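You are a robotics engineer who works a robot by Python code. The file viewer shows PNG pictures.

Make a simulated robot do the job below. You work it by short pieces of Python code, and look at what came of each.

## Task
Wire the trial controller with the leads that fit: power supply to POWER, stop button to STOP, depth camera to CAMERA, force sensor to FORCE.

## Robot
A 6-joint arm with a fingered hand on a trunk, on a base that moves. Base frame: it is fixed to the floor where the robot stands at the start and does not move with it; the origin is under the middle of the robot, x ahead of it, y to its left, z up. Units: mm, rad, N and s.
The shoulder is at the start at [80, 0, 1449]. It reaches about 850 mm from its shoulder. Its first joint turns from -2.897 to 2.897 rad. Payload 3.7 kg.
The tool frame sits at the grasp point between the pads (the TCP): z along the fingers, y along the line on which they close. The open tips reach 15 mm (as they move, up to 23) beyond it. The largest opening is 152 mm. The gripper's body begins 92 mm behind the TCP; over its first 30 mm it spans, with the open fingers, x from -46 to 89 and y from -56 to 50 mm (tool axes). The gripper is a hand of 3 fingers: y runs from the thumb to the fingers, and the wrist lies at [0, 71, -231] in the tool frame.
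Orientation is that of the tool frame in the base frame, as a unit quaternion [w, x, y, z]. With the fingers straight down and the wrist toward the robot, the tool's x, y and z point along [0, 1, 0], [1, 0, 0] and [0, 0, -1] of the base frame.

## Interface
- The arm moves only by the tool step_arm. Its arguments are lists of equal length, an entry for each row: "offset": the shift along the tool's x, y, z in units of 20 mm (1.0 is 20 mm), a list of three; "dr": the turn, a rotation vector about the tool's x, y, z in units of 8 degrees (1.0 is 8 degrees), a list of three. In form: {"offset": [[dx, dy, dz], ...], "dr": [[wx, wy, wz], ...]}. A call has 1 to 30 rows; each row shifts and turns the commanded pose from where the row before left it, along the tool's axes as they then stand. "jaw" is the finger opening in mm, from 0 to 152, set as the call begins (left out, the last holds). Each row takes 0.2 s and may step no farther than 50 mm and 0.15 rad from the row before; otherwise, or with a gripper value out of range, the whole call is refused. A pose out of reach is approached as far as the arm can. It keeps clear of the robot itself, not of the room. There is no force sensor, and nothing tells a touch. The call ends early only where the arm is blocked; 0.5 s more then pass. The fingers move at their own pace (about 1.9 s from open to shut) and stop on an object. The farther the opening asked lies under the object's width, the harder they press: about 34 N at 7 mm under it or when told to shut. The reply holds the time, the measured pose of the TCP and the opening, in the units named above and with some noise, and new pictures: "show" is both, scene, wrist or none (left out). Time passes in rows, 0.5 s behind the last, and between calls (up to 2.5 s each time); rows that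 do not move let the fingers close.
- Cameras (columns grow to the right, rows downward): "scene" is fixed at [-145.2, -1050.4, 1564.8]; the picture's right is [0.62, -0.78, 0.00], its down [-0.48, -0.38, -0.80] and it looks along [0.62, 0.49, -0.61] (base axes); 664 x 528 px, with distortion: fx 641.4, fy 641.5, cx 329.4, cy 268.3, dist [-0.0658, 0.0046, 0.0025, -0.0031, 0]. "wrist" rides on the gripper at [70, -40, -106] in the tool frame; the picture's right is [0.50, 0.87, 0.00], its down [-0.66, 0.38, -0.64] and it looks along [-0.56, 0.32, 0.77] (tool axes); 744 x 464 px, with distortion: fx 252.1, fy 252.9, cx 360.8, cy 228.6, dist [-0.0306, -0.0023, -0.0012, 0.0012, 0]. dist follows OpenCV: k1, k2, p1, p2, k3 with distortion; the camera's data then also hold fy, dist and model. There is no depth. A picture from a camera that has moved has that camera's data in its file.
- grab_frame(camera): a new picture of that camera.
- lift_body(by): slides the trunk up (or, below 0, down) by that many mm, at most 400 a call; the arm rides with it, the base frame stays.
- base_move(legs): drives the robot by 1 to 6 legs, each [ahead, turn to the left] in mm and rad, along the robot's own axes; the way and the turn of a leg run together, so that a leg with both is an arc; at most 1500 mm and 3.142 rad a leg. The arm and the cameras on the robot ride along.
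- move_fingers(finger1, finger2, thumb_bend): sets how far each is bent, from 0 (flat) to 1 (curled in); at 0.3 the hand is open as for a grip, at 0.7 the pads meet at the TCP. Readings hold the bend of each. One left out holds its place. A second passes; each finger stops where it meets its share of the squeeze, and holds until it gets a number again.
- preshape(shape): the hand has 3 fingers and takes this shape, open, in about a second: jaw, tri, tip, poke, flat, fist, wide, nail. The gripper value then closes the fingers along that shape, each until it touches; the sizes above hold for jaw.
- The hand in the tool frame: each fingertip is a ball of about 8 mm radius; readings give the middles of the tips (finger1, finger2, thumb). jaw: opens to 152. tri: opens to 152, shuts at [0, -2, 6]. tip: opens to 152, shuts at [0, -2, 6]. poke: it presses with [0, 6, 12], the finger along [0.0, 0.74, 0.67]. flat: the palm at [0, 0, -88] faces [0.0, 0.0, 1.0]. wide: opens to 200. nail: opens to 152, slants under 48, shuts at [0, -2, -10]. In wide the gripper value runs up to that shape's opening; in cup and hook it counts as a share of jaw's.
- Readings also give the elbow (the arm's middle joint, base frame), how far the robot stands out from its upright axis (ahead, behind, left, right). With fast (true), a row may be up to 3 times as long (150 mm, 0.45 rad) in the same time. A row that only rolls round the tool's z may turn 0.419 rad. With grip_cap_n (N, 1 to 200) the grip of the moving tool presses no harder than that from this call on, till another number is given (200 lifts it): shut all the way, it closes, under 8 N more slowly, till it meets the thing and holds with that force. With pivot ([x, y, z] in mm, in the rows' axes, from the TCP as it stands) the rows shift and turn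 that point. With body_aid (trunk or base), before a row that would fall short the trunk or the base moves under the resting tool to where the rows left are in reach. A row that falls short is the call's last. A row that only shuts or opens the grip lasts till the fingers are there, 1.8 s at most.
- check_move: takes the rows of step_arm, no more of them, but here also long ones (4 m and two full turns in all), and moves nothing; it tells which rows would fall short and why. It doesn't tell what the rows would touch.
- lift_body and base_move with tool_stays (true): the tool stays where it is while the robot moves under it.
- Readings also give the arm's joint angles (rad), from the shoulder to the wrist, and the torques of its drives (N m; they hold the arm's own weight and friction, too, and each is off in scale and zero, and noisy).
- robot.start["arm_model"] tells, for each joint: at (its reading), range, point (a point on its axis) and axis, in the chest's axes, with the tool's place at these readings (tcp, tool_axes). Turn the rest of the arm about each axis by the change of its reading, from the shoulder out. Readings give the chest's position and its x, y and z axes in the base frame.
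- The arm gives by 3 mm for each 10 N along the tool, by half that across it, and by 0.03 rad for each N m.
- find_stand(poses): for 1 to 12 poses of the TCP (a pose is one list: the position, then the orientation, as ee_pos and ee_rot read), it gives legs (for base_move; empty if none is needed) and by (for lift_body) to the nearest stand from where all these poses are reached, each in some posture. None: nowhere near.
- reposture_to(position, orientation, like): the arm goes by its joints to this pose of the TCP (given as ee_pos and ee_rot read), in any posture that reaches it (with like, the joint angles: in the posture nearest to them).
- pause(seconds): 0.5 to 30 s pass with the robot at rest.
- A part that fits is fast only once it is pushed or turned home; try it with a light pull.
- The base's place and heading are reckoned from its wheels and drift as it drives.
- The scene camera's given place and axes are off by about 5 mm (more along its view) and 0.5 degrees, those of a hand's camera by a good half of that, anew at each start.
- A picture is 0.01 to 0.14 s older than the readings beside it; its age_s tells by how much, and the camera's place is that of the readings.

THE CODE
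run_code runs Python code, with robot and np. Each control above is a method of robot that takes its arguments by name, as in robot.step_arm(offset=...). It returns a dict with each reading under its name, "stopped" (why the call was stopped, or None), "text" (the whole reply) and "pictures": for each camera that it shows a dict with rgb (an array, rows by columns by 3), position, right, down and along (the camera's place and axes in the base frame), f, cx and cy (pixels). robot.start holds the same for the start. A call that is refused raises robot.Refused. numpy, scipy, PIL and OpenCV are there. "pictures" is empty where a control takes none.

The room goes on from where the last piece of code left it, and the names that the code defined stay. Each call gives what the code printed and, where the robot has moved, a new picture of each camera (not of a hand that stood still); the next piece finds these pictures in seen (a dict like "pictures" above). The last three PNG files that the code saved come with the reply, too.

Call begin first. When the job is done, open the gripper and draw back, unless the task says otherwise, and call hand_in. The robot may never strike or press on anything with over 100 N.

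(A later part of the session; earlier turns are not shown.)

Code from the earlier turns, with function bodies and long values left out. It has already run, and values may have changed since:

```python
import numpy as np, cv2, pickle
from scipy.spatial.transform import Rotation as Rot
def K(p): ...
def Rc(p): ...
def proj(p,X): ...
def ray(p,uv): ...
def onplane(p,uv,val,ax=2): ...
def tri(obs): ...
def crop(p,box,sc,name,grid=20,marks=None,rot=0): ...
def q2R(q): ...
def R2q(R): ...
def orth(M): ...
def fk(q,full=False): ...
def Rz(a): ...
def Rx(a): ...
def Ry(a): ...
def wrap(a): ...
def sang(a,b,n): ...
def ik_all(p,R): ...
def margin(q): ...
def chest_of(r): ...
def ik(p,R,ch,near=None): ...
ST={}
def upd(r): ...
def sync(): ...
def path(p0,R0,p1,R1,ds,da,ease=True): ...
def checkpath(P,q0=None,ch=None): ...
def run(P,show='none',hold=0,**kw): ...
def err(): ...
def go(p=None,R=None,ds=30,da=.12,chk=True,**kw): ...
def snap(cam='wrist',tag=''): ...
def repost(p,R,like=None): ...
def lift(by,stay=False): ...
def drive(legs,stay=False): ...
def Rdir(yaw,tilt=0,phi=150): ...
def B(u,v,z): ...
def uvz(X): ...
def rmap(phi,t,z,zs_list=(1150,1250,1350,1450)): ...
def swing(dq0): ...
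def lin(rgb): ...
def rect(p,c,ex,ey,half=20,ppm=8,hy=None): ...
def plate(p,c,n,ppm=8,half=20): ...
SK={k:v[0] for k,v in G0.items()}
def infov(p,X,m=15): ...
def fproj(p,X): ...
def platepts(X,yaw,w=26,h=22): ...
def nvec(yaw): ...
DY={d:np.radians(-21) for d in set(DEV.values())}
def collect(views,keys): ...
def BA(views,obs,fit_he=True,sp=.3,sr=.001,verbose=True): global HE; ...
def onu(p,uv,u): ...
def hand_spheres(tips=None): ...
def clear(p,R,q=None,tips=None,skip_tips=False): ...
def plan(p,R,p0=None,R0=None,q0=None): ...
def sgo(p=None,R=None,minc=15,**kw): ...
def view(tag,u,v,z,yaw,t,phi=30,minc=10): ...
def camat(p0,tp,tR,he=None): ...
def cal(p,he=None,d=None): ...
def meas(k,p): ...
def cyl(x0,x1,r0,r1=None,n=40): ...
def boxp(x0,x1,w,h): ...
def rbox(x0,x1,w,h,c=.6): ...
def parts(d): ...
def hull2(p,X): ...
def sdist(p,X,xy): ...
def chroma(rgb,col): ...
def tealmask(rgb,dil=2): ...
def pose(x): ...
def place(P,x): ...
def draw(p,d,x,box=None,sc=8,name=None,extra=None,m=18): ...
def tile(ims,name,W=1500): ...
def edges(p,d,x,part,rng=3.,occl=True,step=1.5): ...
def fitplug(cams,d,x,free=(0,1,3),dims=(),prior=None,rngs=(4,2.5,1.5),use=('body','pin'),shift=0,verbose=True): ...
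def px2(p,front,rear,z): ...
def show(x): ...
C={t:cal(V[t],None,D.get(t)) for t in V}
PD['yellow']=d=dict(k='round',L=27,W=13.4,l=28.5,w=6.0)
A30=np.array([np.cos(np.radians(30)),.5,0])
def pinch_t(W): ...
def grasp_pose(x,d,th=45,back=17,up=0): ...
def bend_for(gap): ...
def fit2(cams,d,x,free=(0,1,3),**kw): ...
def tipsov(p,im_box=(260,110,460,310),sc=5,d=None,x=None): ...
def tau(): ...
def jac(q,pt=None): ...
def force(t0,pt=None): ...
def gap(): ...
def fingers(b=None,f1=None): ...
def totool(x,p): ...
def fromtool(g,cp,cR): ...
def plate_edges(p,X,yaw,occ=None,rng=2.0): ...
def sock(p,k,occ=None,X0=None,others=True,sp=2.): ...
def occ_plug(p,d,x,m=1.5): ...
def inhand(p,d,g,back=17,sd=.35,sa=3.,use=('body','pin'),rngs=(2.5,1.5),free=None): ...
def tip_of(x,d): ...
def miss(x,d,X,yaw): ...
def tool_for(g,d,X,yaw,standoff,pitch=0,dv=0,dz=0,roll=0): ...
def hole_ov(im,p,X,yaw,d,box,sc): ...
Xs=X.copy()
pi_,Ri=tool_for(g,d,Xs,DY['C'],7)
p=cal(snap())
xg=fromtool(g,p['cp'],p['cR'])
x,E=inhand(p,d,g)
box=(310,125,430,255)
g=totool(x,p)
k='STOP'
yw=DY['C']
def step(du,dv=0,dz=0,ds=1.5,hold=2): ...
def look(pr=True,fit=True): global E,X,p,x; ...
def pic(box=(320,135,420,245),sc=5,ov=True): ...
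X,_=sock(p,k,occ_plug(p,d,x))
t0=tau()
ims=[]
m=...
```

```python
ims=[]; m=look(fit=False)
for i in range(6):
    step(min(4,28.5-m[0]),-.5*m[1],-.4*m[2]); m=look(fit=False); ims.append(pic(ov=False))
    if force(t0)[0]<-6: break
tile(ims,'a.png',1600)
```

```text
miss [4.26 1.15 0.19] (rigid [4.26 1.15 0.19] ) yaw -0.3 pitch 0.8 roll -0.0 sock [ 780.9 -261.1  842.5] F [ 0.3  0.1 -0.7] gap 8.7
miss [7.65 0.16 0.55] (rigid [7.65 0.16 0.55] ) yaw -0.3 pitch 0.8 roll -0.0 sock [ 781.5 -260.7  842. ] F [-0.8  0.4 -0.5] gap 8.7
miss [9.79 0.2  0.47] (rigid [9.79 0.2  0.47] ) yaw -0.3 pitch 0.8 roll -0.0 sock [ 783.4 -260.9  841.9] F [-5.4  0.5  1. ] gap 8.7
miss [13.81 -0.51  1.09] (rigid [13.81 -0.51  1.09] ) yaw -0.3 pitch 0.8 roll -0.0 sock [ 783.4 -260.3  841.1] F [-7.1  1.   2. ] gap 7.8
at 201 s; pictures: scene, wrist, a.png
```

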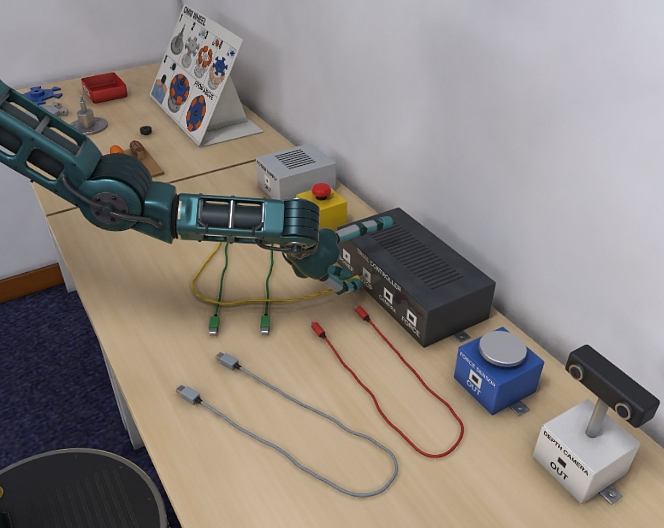

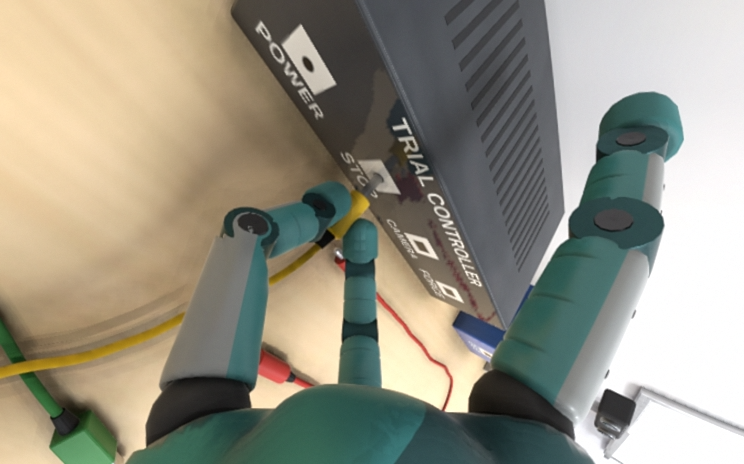

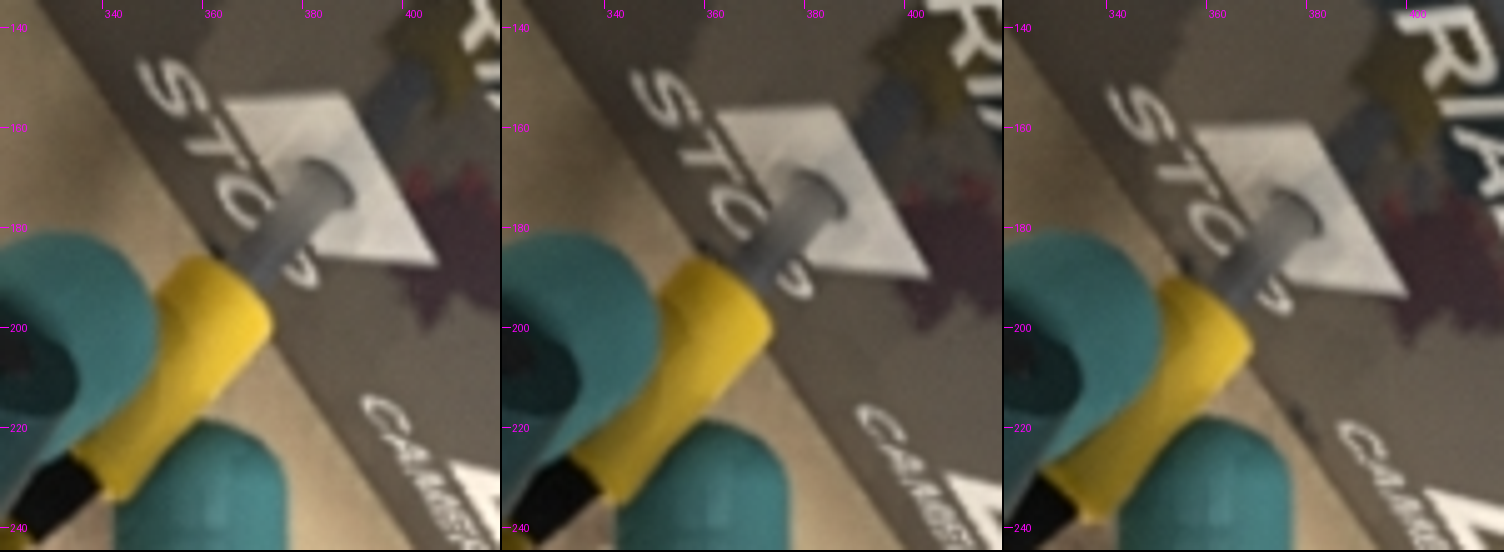

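```python
dr_=dict(k='round',L=27,W=13.4,l=10,w=5.5)
xr=px2(C['k7'],(0,0),(1,1),810.7)
Xa=tri([(C['c2'],(287,316)),(C['c1'],(306,375))]); print(uvz(Xa[0]))
crop(C['k8'],(560,130,744,300),6,'a.png')
step(-1.5); m=look(fit=False)
go(hold=1,grip_cap_n=200); r=fingers(.76); r=upd(robot.pause(seconds=1)); print(r['bend'],r['fingertips'])
m=look(fit=False); pic(ov=False,sc=7).save('b.png')
```

```text
[ 645.5 -293.8  812.2]
miss [13.65 -0.37  1.07] (rigid [13.65 -0.37  1.07] ) yaw -0.3 pitch 0.8 roll -0.0 sock [ 782.  -260.4  841.1] F [-6.  -0.2  2.6] gap 7.8
[0.0, 0.67, 0.69] [[99.8, 57.0, -12.8], [-11.3, 6.9, 7.0], [-0.7, -8.6, 4.4]]
miss [14.49  1.49  1.68] (rigid [14.49  1.49  1.68] ) yaw -0.3 pitch 0.8 roll -0.0 sock [ 781.1 -262.2  840.5] F [-3.6  3.1  3. ] gap 3.0
at 204 s; pictures: scene, wrist, a.png, b.png
```

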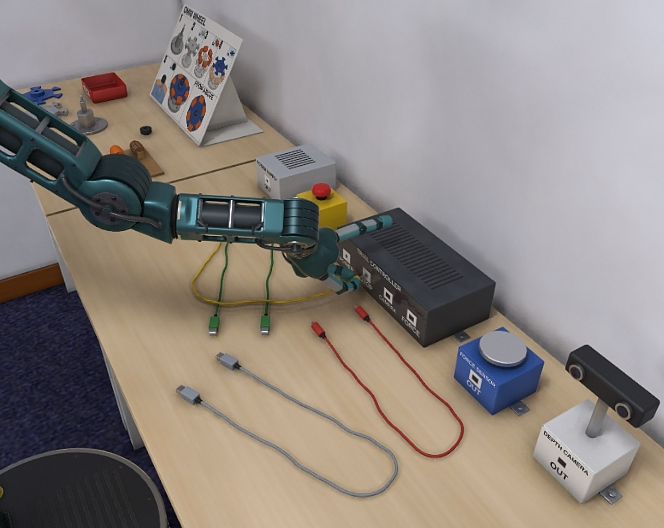

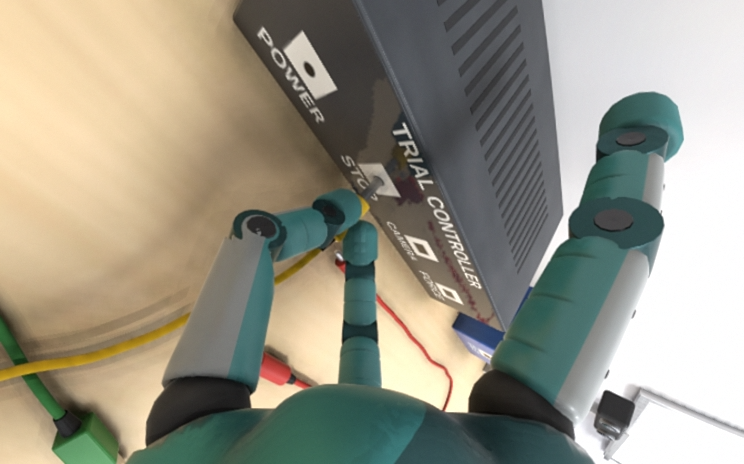

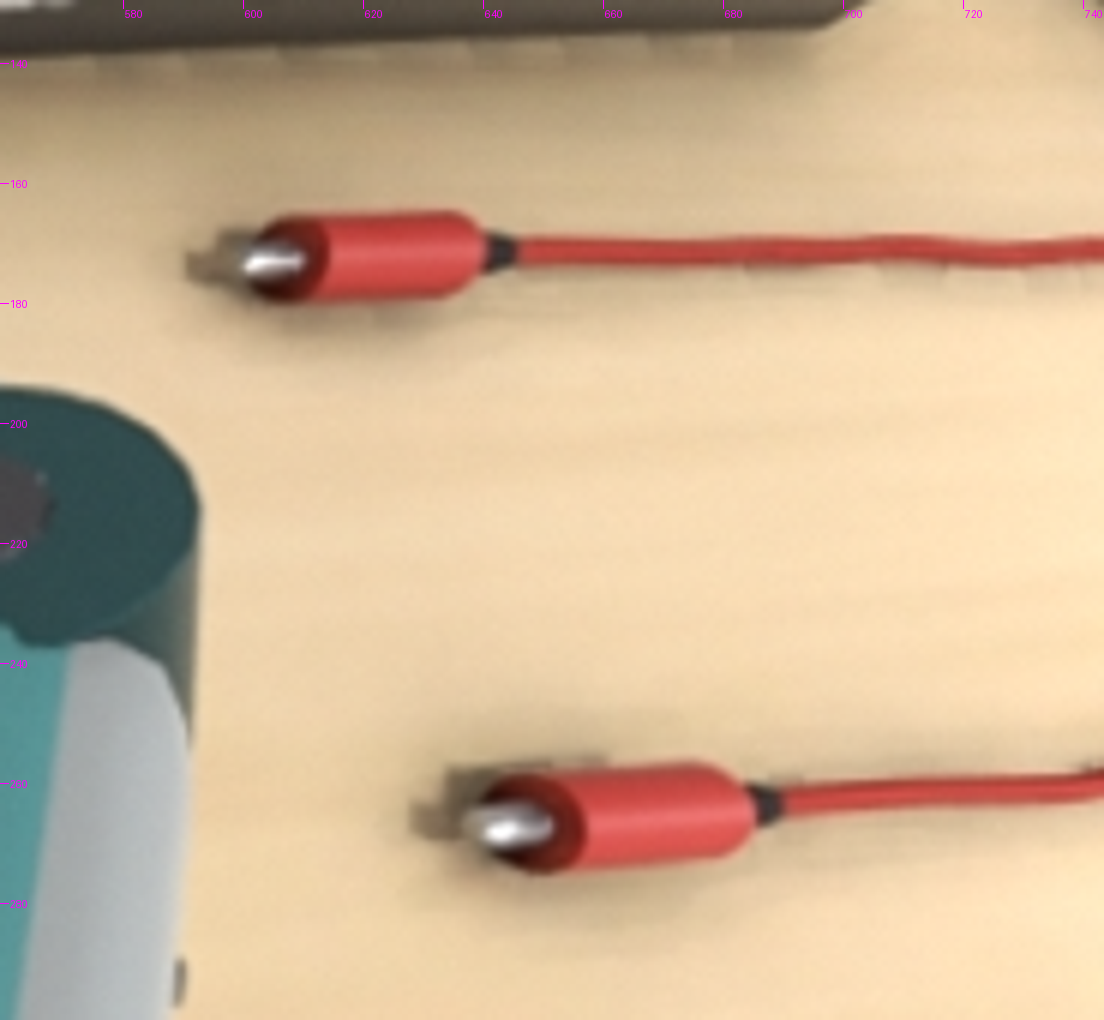

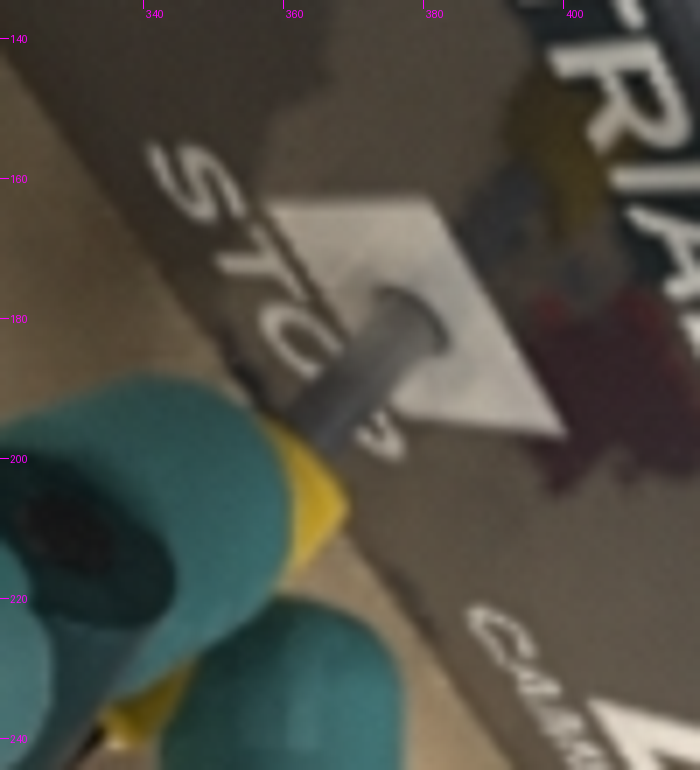

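```python
go(hold=1,grip_cap_n=20)
r=fingers(bend_for(20)); print(r['fingertips'],force(t0))
step(-15,0,4,ds=4); p=cal(snap()); X,n=sock(p,k,None,X0=X,sp=3); print(uvz(X))
def plug_in(X,yw,d,depth): return np.r_[X-nvec(yw)*(d['l']-depth),yw,0,0]
x0=plug_in(X,yw,d,10)
def fit_in(p,X,yw,d,x0,use=('body','pin'),rngs=(4,2.5,1.5),sa=4):
    n=nvec(yw)
    def pr(x,dd):
        t,R=pose(x); a=R[:,0]; e=t+a*((X-t)@n)/(a@n)-X; return np.r_[e/.3,(x[3]-yw)/np.radians(sa),x[4]/np.radians(sa),x[5]/np.radians(sa)]
    x,_,_,E=fitplug([p],d,x0,free=(0,1,2,3,4) if d['k']=='round' else range(6),prior=pr,rngs=rngs,use=use,verbose=False)
    print('depth %.1f of %.1f yaw %.1f pitch %.1f roll %.1f'%(d['l']-(X-x[:3])@n,d['l'],np.degrees(x[3]-yw),np.degrees(x[4]),np.degrees(x[5])),[len(e) for e in E[0]])
    return x
x=fit_in(p,X,yw,d,x0,use=('body',))
tile([pic((320,125,430,245),6,False),pic((320,125,430,245),6)],'a.png')
```

```text
[[99.8, 57.0, -12.8], [-18.4, 11.1, 4.9], [-0.4, -22.1, 5.8]] [-0.8 -0.3  0.3]
[ 780.4 -260.3  842.1]
depth 10.5 of 28.5 yaw -0.0 pitch 0.9 roll 0.0 [60]
at 208 s; pictures: scene, wrist, a.png
```

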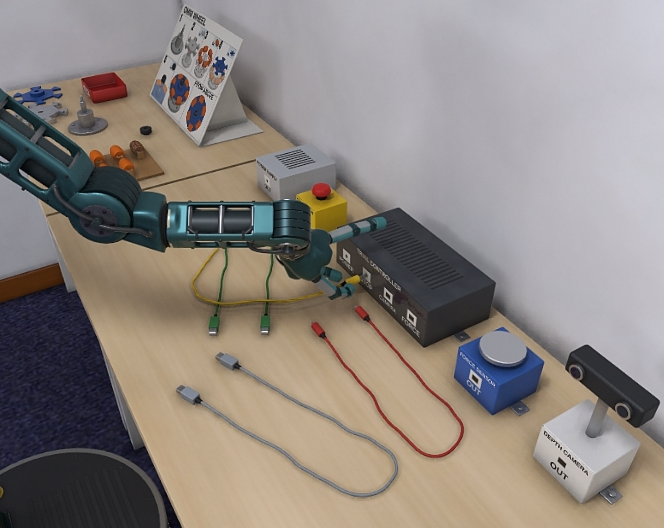

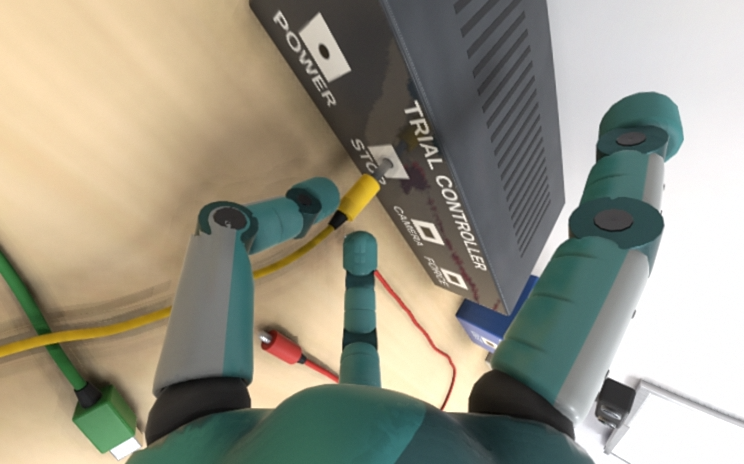

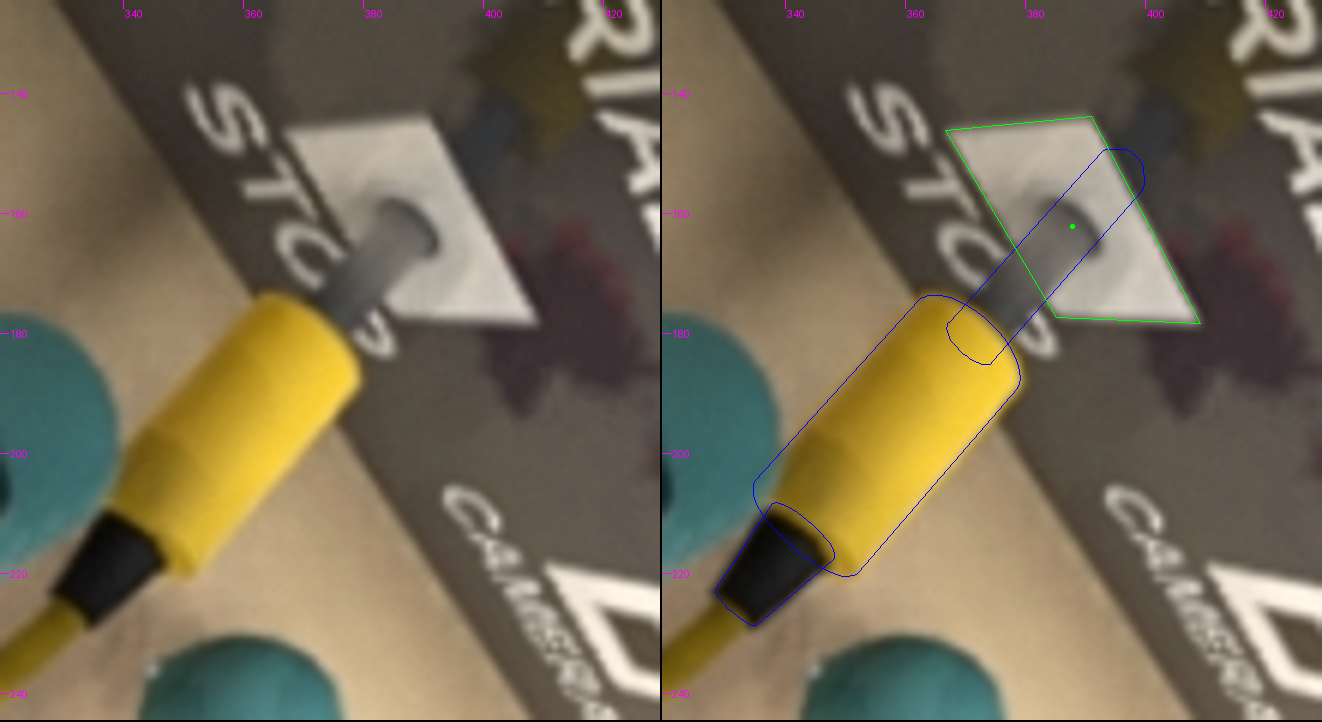

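```python
def pinch_at(c,R,r=11): return c-R@(-A30*r/2+np.array([0,0,6.]))
Rp=Rdir(np.degrees(yw),45,30)
c=x[:3]-nvec(yw)*(d['L']+8); c[2]=X[2]-.5
go(pinch_at(c,Rp),Rp,ds=3,hold=2); t0=tau()
r=fingers(.685); print(r['fingertips'],gap(),force(t0))
def look2():
    global p,X,x
    p=cal(snap()); Xo=X; X,n=sock(p,k,occ_plug(p,d,x,3),X0=X,sp=3); x=x.copy(); x[:3]+=X-Xo
    x=fit_in(p,X,yw,d,x,use=('body',),rngs=(6,4,2.5,1.5)); print('   sock',uvz(X),'F',force(t0),'gap',gap(),ST['r']['fingertips'][1:])
look2(); tile([pic((310,135,420,255),6,False),pic((310,135,420,255),6)],'a.png')
```

```text
[[99.8, 57.0, -12.8], [-11.9, 5.1, 7.0], [-0.2, -11.8, 5.0]] 4.7 [-0.  -0.1 -0.2]
depth 10.7 of 28.5 yaw -0.4 pitch 1.5 roll 0.0 [63]
   sock [ 779.2 -259.5  842.1] F [-0.  -0.1 -0.2] gap 4.7 [[-11.9, 5.1, 7.0], [-0.2, -11.8, 5.0]]
at 210 s; pictures: scene, wrist, a.png
```

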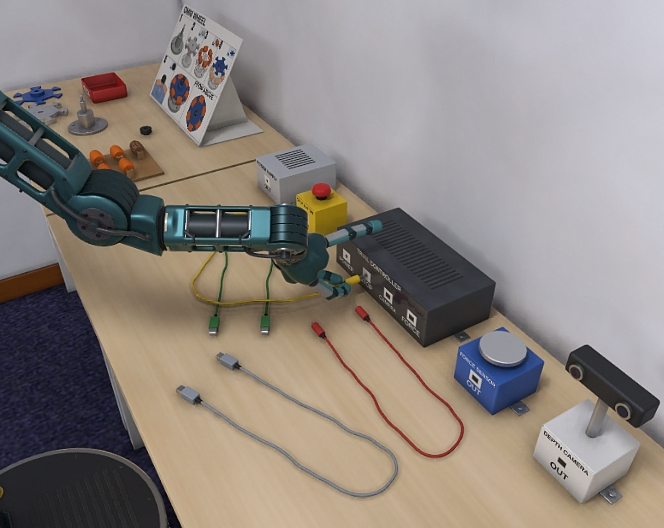

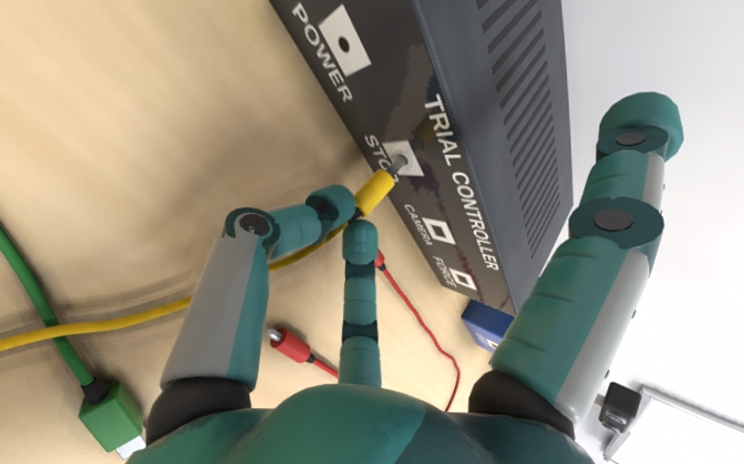

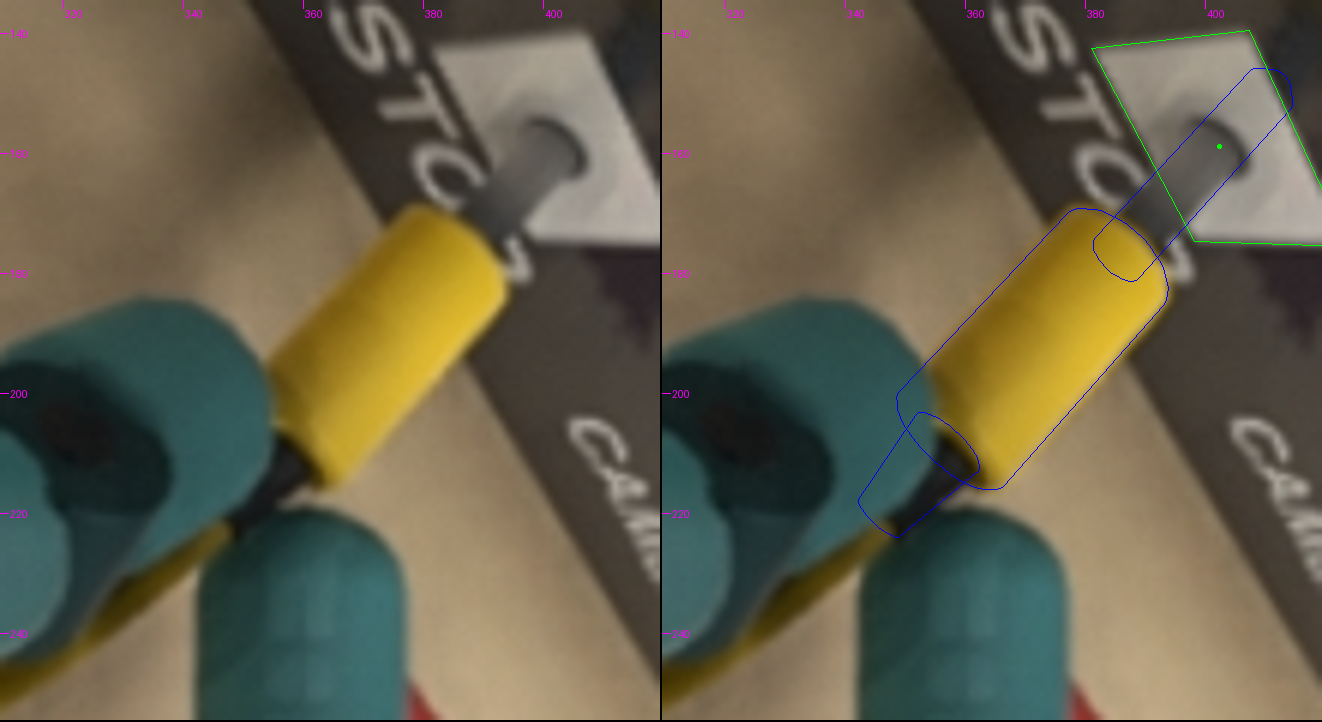

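```python
r=fingers(.70); print(r['fingertips'],gap(),force(t0)); ims=[]
for i in range(4):
    step(3,ds=1); look2(); ims.append(pic((320,140,420,245),4,False))
    if force(t0)[0]<-18: break
tile(ims,'a.png',1700)
```

```text
[[99.8, 57.0, -12.8], [-8.4, 4.9, 8.4], [0.5, -5.6, 4.2]] -1.6 [-1.9  0.2  0.1]
depth 10.6 of 28.5 yaw -0.9 pitch 1.7 roll 0.0 [59]
   sock [ 782.9 -259.9  842.1] F [-5.4  0.1  0. ] gap -1.6 [[-8.4, 4.9, 8.4], [0.5, -5.6, 4.2]]
depth 10.7 of 28.5 yaw -0.9 pitch 1.5 roll 0.0 [51]
   sock [ 782.5 -259.8  840.9] F [-5.5  0.9  1.9] gap -0.6 [[-10.1, 6.2, 7.7], [0.0, -5.2, 5.2]]
depth 26.8 of 28.5 yaw 9.6 pitch -0.3 roll 0.0 [36]
   sock [ 784.2 -263.   835.6] F [-12.9  -7.7  11.1] gap -2.0 [[-8.5, 5.6, 7.8], [0.0, -5.2, 5.2]]
depth 7.6 of 28.5 yaw -27.8 pitch -31.3 roll 0.0 [26]
   sock [ 785.1 -270.3  837.9] F [-16.2  -7.4  10.6] gap -0.3 [[-8.5, 5.6, 7.8], [0.0, -6.8, 3.4]]
at 219 s; pictures: scene, wrist, a.png
```

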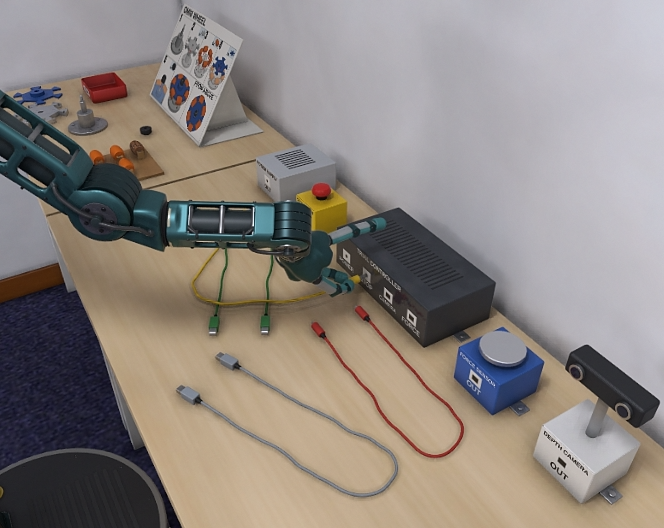

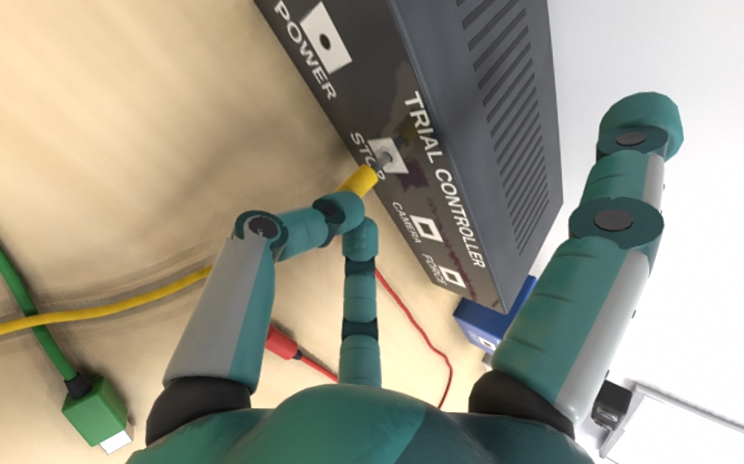

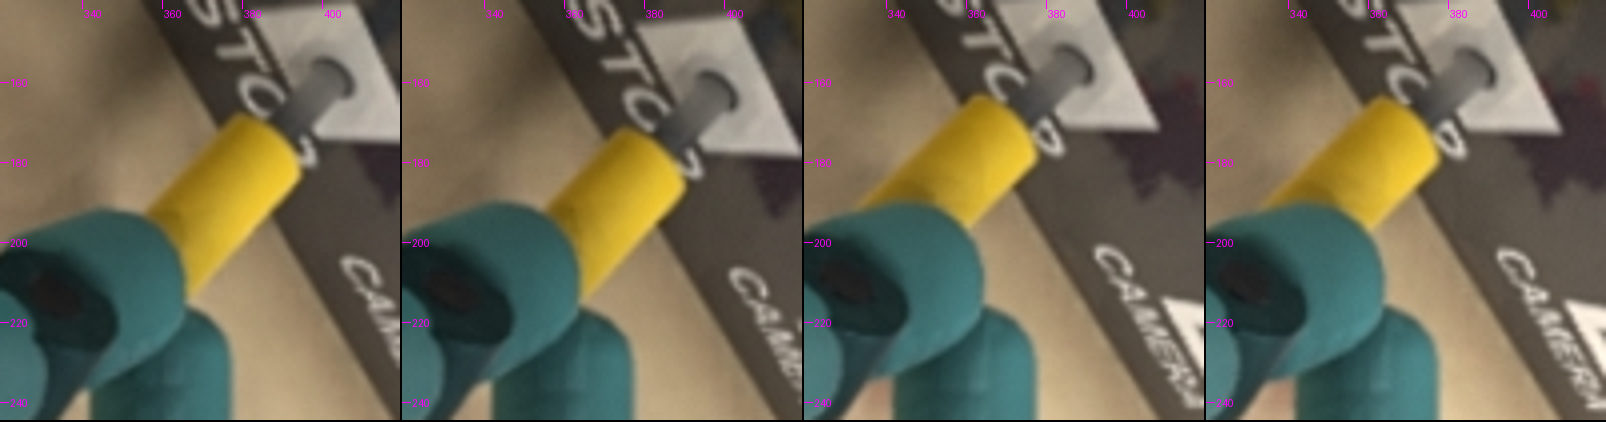

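```python
step(-10,0,1,ds=2); print(force(t0))
r=fingers(bend_for(22)); step(-8,0,4,ds=4); print(force(t0))
p=cal(snap()); X,n=sock(p,k,None,X0=SK[k]+[1,-2,0],sp=3); x=plug_in(X,yw,d,10.5)
look2(); tile([pic((330,115,440,235),6,False),pic((330,115,440,235),6)],'a.png')
```

```text
[-0.7  0.5  1.8]
[-0.5 -0.   0. ]
depth 11.8 of 28.5 yaw -0.6 pitch 1.6 roll 0.0 [67]
   sock [ 779.6 -259.3  843.4] F [-0.5 -0.   0. ] gap 25.5 [[-20.5, 12.2, 6.9], [0.4, -23.7, 6.3]]
at 224 s; pictures: scene, wrist, a.png
```

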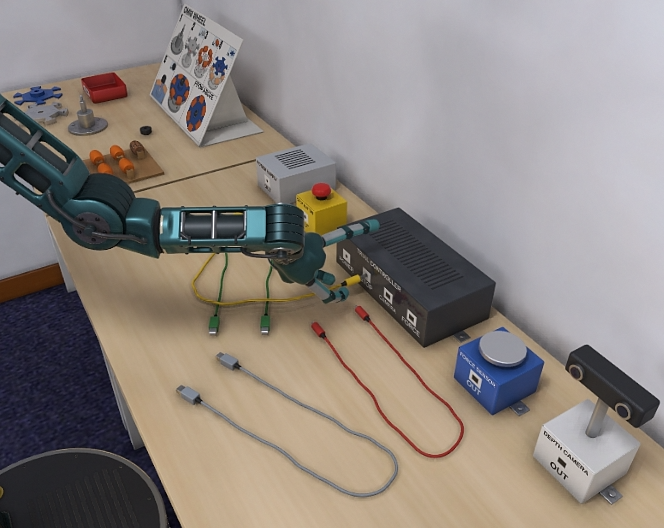

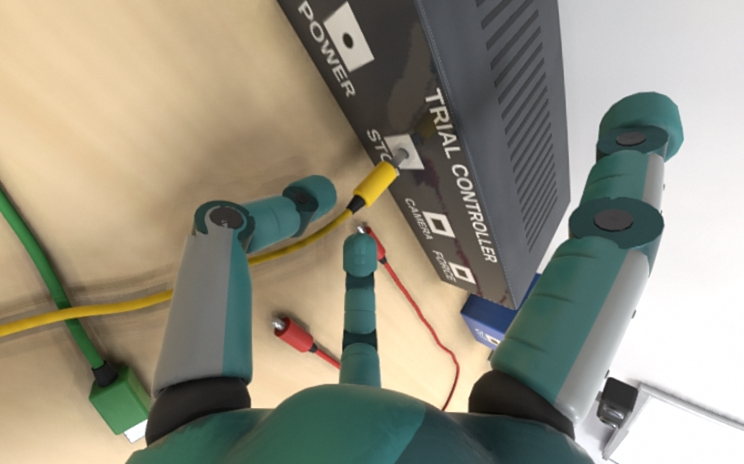

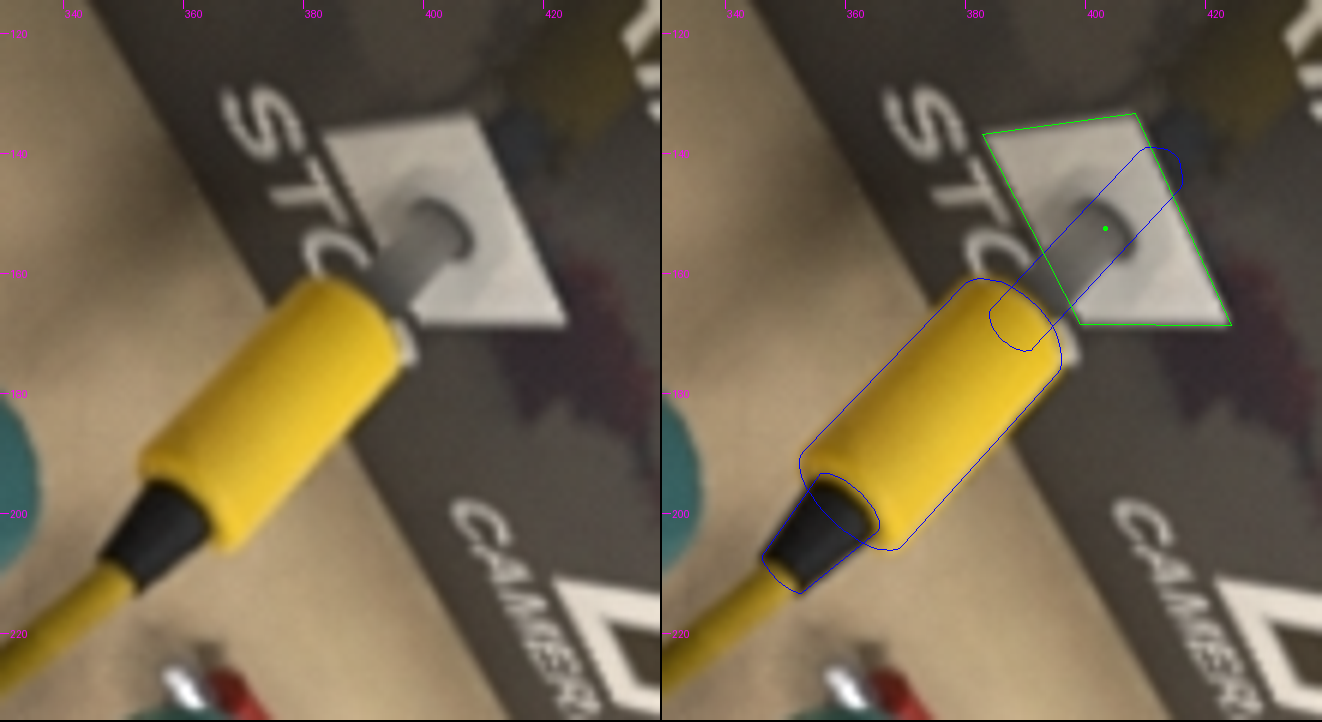

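```python
def tripod_pose(c,yaw,th): 
    R=Rdir(np.degrees(yaw),th,30); return c-R@np.array([0,0,6.]),R
cb=x[:3]-nvec(yw)*18; cb[2]=X[2]
for th in (65,70,75,80):
    pt,Rt=tripod_pose(cb-nvec(yw)*20,yw,th); print(th,plan(pt,Rt), clear(pt,Rt))
```

```text
65 (np.float64(0.4579575029354883), np.float64(19.97309153648871), array([ 0.573,  0.448,  0.   ,  0.984,  0.921, -1.315, -0.073])) 19.97309153648871
70 (np.float64(0.4577168805818086), np.float64(19.656578989309196), array([ 0.587,  0.433,  0.   ,  0.937,  1.001, -1.255, -0.201])) 19.656578989309196
75 (np.float64(0.4575655386534161), np.float64(16.231594762234977), array([ 0.599,  0.432,  0.   ,  0.864,  1.096, -1.202, -0.349])) 16.231594762234977
80 (np.float64(0.4574652750387789), np.float64(11.40342775423585), array([ 0.609,  0.448,  0.   ,  0.753,  1.207, -1.157, -0.524])) 11.40342775423585
at 224 s; pictures: none, as the robot has not moved
```

```python
pt,Rt=tripod_pose(cb-nvec(yw)*22+[0,0,3],yw,76)
sgo(pt,Rt,ds=5,da=.06,minc=10)
r=go(hold=8,jaw=22); print(r['fingertips'],r['shape'])
t0=tau(); look2(); tile([pic((290,100,450,270),5,True)],'a.png')
```

```text
[[16.8, 9.5, 6.5], [-17.1, 10.6, 6.3], [0.2, -19.4, 7.1]] jaw
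depth 7.9 of 28.5 yaw -4.9 pitch -3.0 roll 0.0 [53]
   sock [ 778.7 -260.2  841.2] F [0. 0. 0.] gap 18.6 [[-17.1, 10.6, 6.3], [0.2, -19.4, 7.1]]
at 231 s; pictures: scene, wrist, a.png
```

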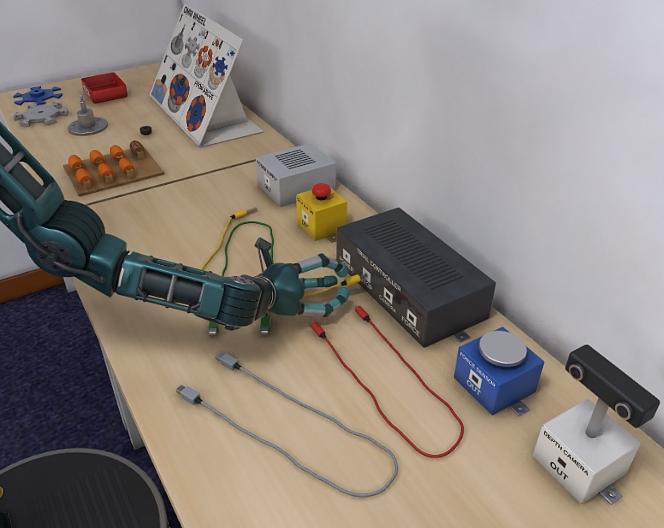

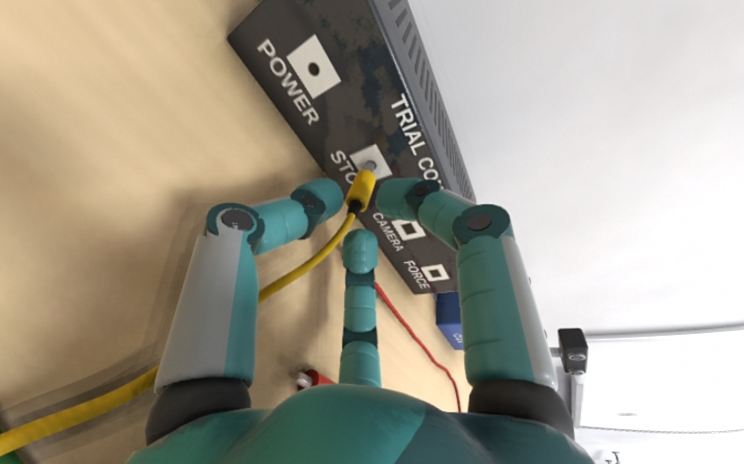

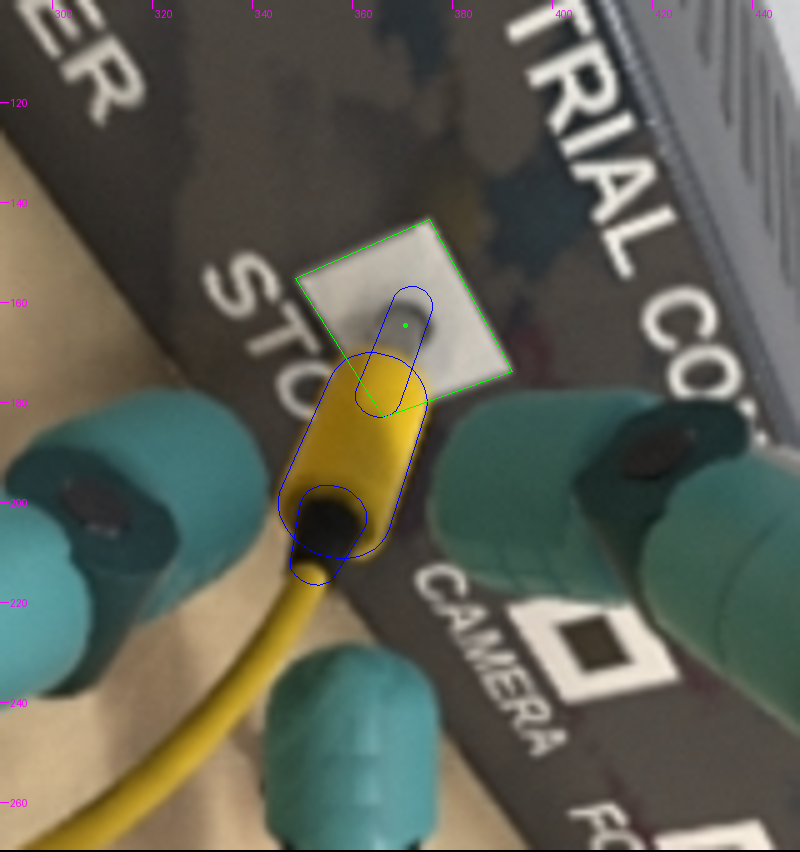

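```python
cb=X-nvec(yw)*(d['l']-11.8+19); pt,Rt=tripod_pose(cb,yw,76)
go(pt,Rt,ds=3,hold=2); p=cal(snap()); x=plug_in(X,yw,d,11.8); X,n=sock(p,k,occ_plug(p,d,x,3),X0=X,sp=2); print(uvz(X),n)
cb=X-nvec(yw)*(d['l']-11.8+19); pt,Rt=tripod_pose(cb,yw,76); go(pt,Rt,ds=3,hold=2); t0=tau()
p=cal(snap()); ims=[pic((310,140,420,250),5,False)]
r=go(hold=6,jaw=0,grip_cap_n=200); print(r['fingertips'],r['finger_gap'],force(t0))
p=cal(snap()); ims.append(pic((310,140,420,250),5,False)); ps=snap('scene'); ims.append(crop(ps,(320,245,400,320),7,None)); tile(ims,'a.png',1700)
```

```text
[ 779.5 -260.6  841. ] [[17, 0, 12, 19], [23, 19, 23, 19], [23, 19, 23, 19]]
[[9.8, 6.0, 5.0], [-10.9, 6.5, 6.8], [0.3, -11.1, 5.5]] 8.9 [1.3 0.6 0.5]
at 236 s; pictures: scene, wrist, a.png
```

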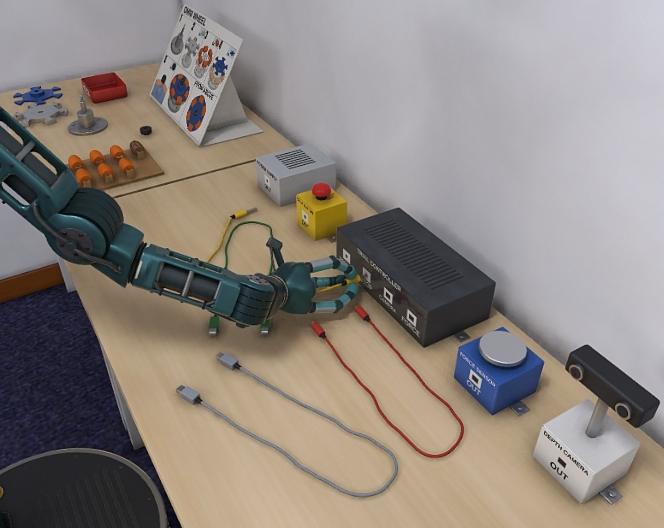

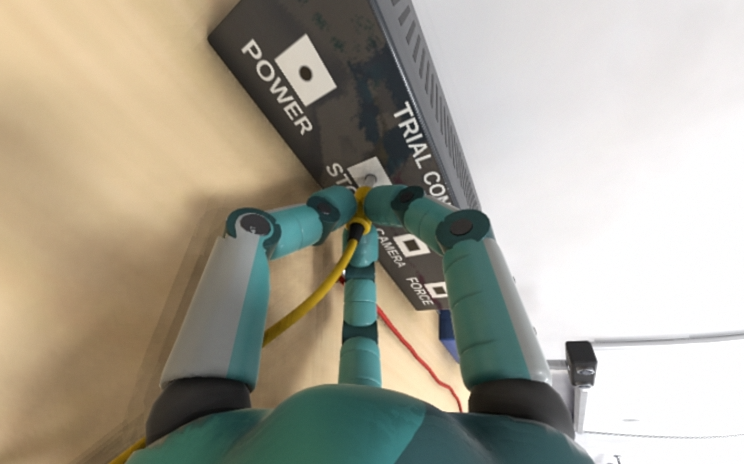

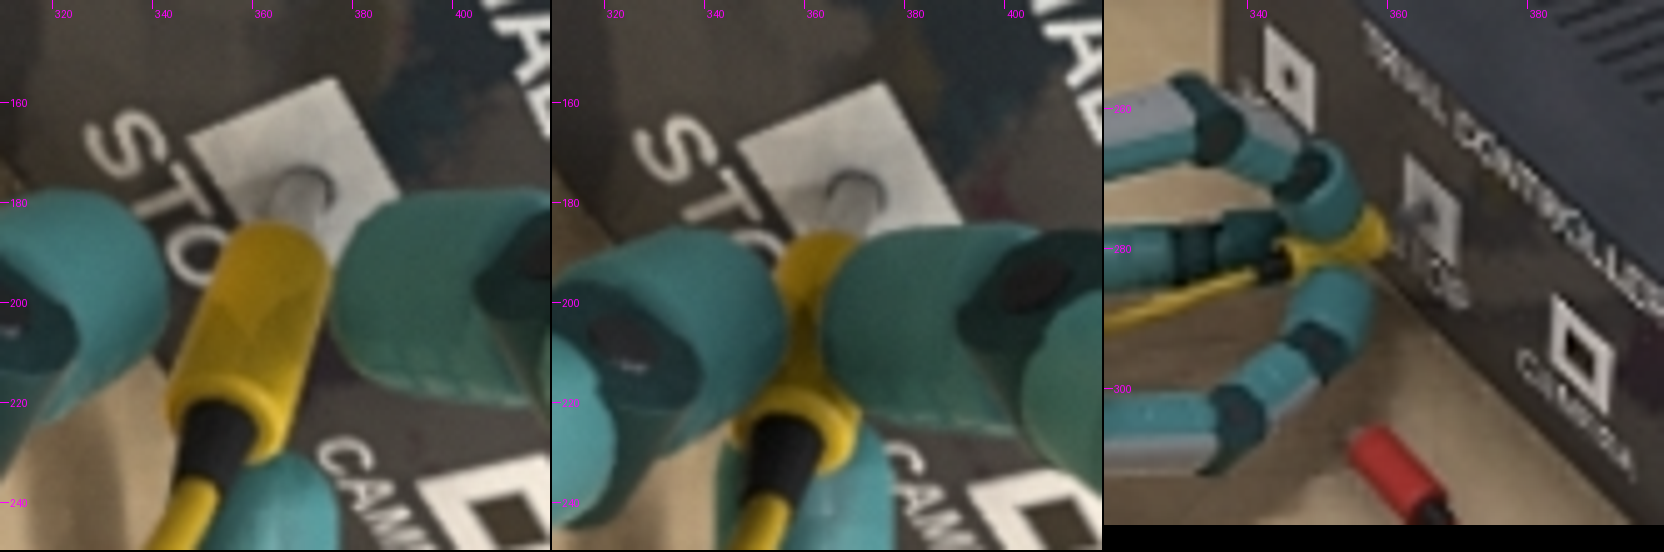

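```python
def track():
    global p,X
    p=cal(snap()); X,n=sock(p,k,occ_plug(p,d,fromtool(g,p['cp'],p['cR']),3),X0=X,sp=2)
    m=miss(fromtool(g,p['cp'],p['cR']),d,X,yw); F=force(t0); print('depth/side/up',m.round(1),'sock',uvz(X),'F',F,ST['r']['finger_gap']); return m,F
x=plug_in(X,yw,d,11.8); g=totool(x,p); ims=[]
for i in range(5):
    step(2.5,ds=1); m,F=track(); ims.append(pic((325,150,405,250),4,False))
    if F[0]<-28: break
tile(ims,'a.png',1700)
```

```text
depth/side/up [14.  -0.2  0.3] sock [ 779.9 -260.4  840.7] F [-1.2  1.  -0.2] 9.0
depth/side/up [15.8 -0.5  0.2] sock [ 780.6 -260.1  840.8] F [-2.8  0.7  0.8] 9.2
depth/side/up [18.  -0.4  0.1] sock [ 780.8 -260.2  840.9] F [-3.4  1.2  0.5] 9.5
depth/side/up [19.1 -0.2  0.1] sock [ 782.2 -260.4  840.9] F [-5.5  0.7  0.4] 9.5
depth/side/up [20.2 -0.2  0. ] sock [ 783.6 -260.5  841. ] F [-8.3  0.8  0.5] 9.6
at 245 s; pictures: scene, wrist, a.png
```

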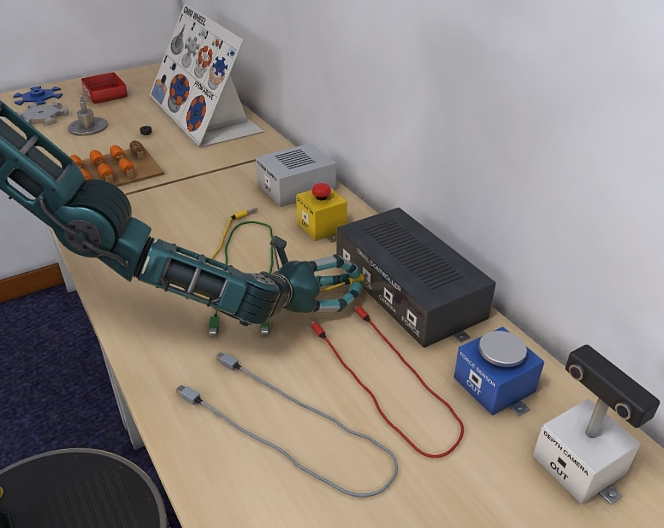

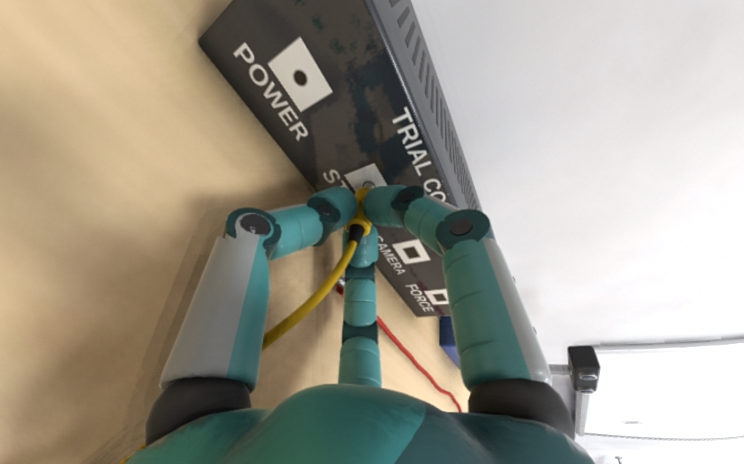

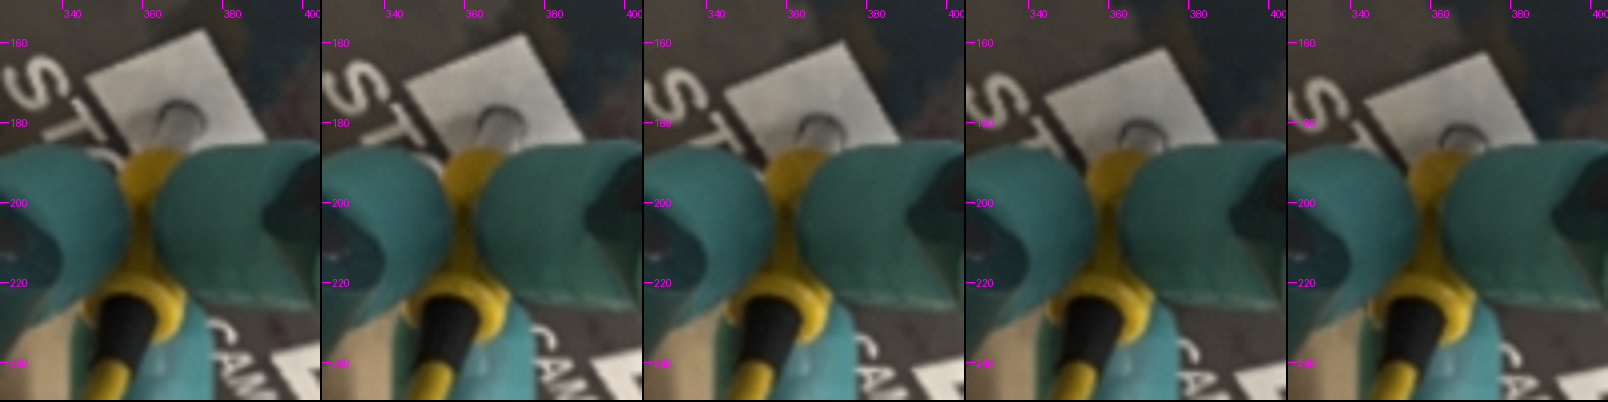

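```python
ims=[]
for i in range(8):
    step(2.5,ds=1); m,F=track(); ims.append(pic((325,150,405,250),4,False))
    if F[0]<-24: break
tile(ims,'a.png',1700)
```

```text
depth/side/up [21.  -0.1 -0.1] sock [ 785.3 -260.6  841.1] F [-11.1   0.9   1. ] 9.7
depth/side/up [24.8 -0.1  0. ] sock [ 784.  -260.6  841. ] F [-7.1  0.7  0.5] 9.8
Traceback (most recent call last):
  File "code55", line 4, in <module>
    step(2.5,ds=1); m,F=track(); ims.append(pic((325,150,405,250),4,False))
    ~~~~^^^^^^^^^^
  File "code43", line 4, in step
    n=nvec(yw); go(ST['cp']+n*du+np.cross([0,0,1],n)*dv+np.array([0,0,dz]),ds=ds,hold=hold)
                ~~^^^^^^^^^^^^^^^^^^^^^^^^^^^^^^^^^^^^^^^^^^^^^^^^^^^^^^^^^^^^^^^^^^^^^^^^^
RuntimeError: no ik at 3/5
at 249 s; pictures: scene, wrist
```

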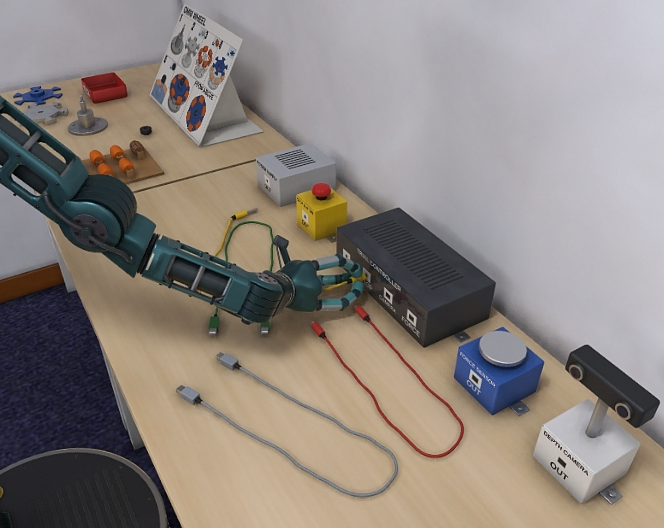

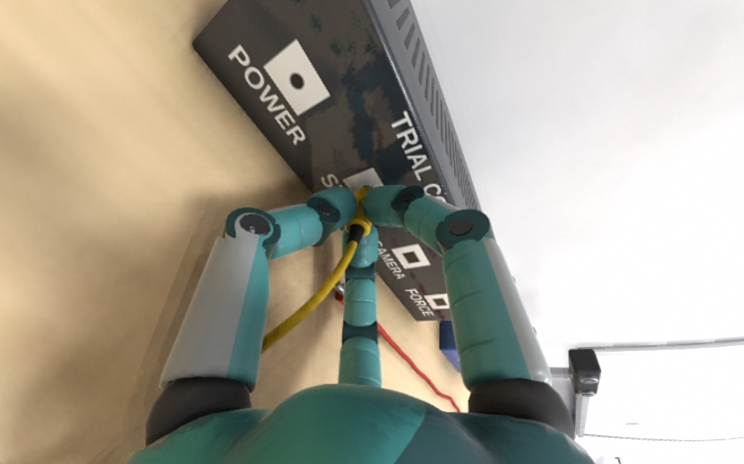

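```python
step(-3,ds=1); m,F=track()
go(hold=5,jaw=24); step(-15,ds=4); print(ST['q'],ST['ch'][0])
cp,cR=ST['cp'].copy(),ST['cR'].copy()
r=lift(-50,True); print(ST['cp']-cp,Rot.from_matrix(ST['cR']@cR.T).as_rotvec(degrees=True),ST['q'],r['elbow'])
p=cal(snap()); x=plug_in(X,yw,d,25); X,n=sock(p,k,occ_plug(p,d,x,4),X0=X-3*nvec(yw),sp=3); print(uvz(X),n); x=plug_in(X,yw,d,25)
tile([pic((320,135,420,250),6,False),pic((320,135,420,250),6,True)],'a.png')
```

```text
depth/side/up [24.7  0.1  0.2] sock [ 781.2 -260.7  840.8] F [-3.   0.1  0.6] 9.8
[ 0.583  0.52   0.     0.681  1.152 -1.145 -0.452] [  54.9  -97.2 1338.3]
[-0.024  0.645  0.542] [ 0.266 -0.234  0.056] [ 0.583  0.433  0.     1.037  1.059 -1.267 -0.195] [231.7, -264.2, 995.4]
[ 778.9 -259.5  841.1] [[7, 0, 8, 14], [23, 19, 23, 19], [23, 19, 23, 19]]
at 256 s; pictures: scene, wrist, a.png
```

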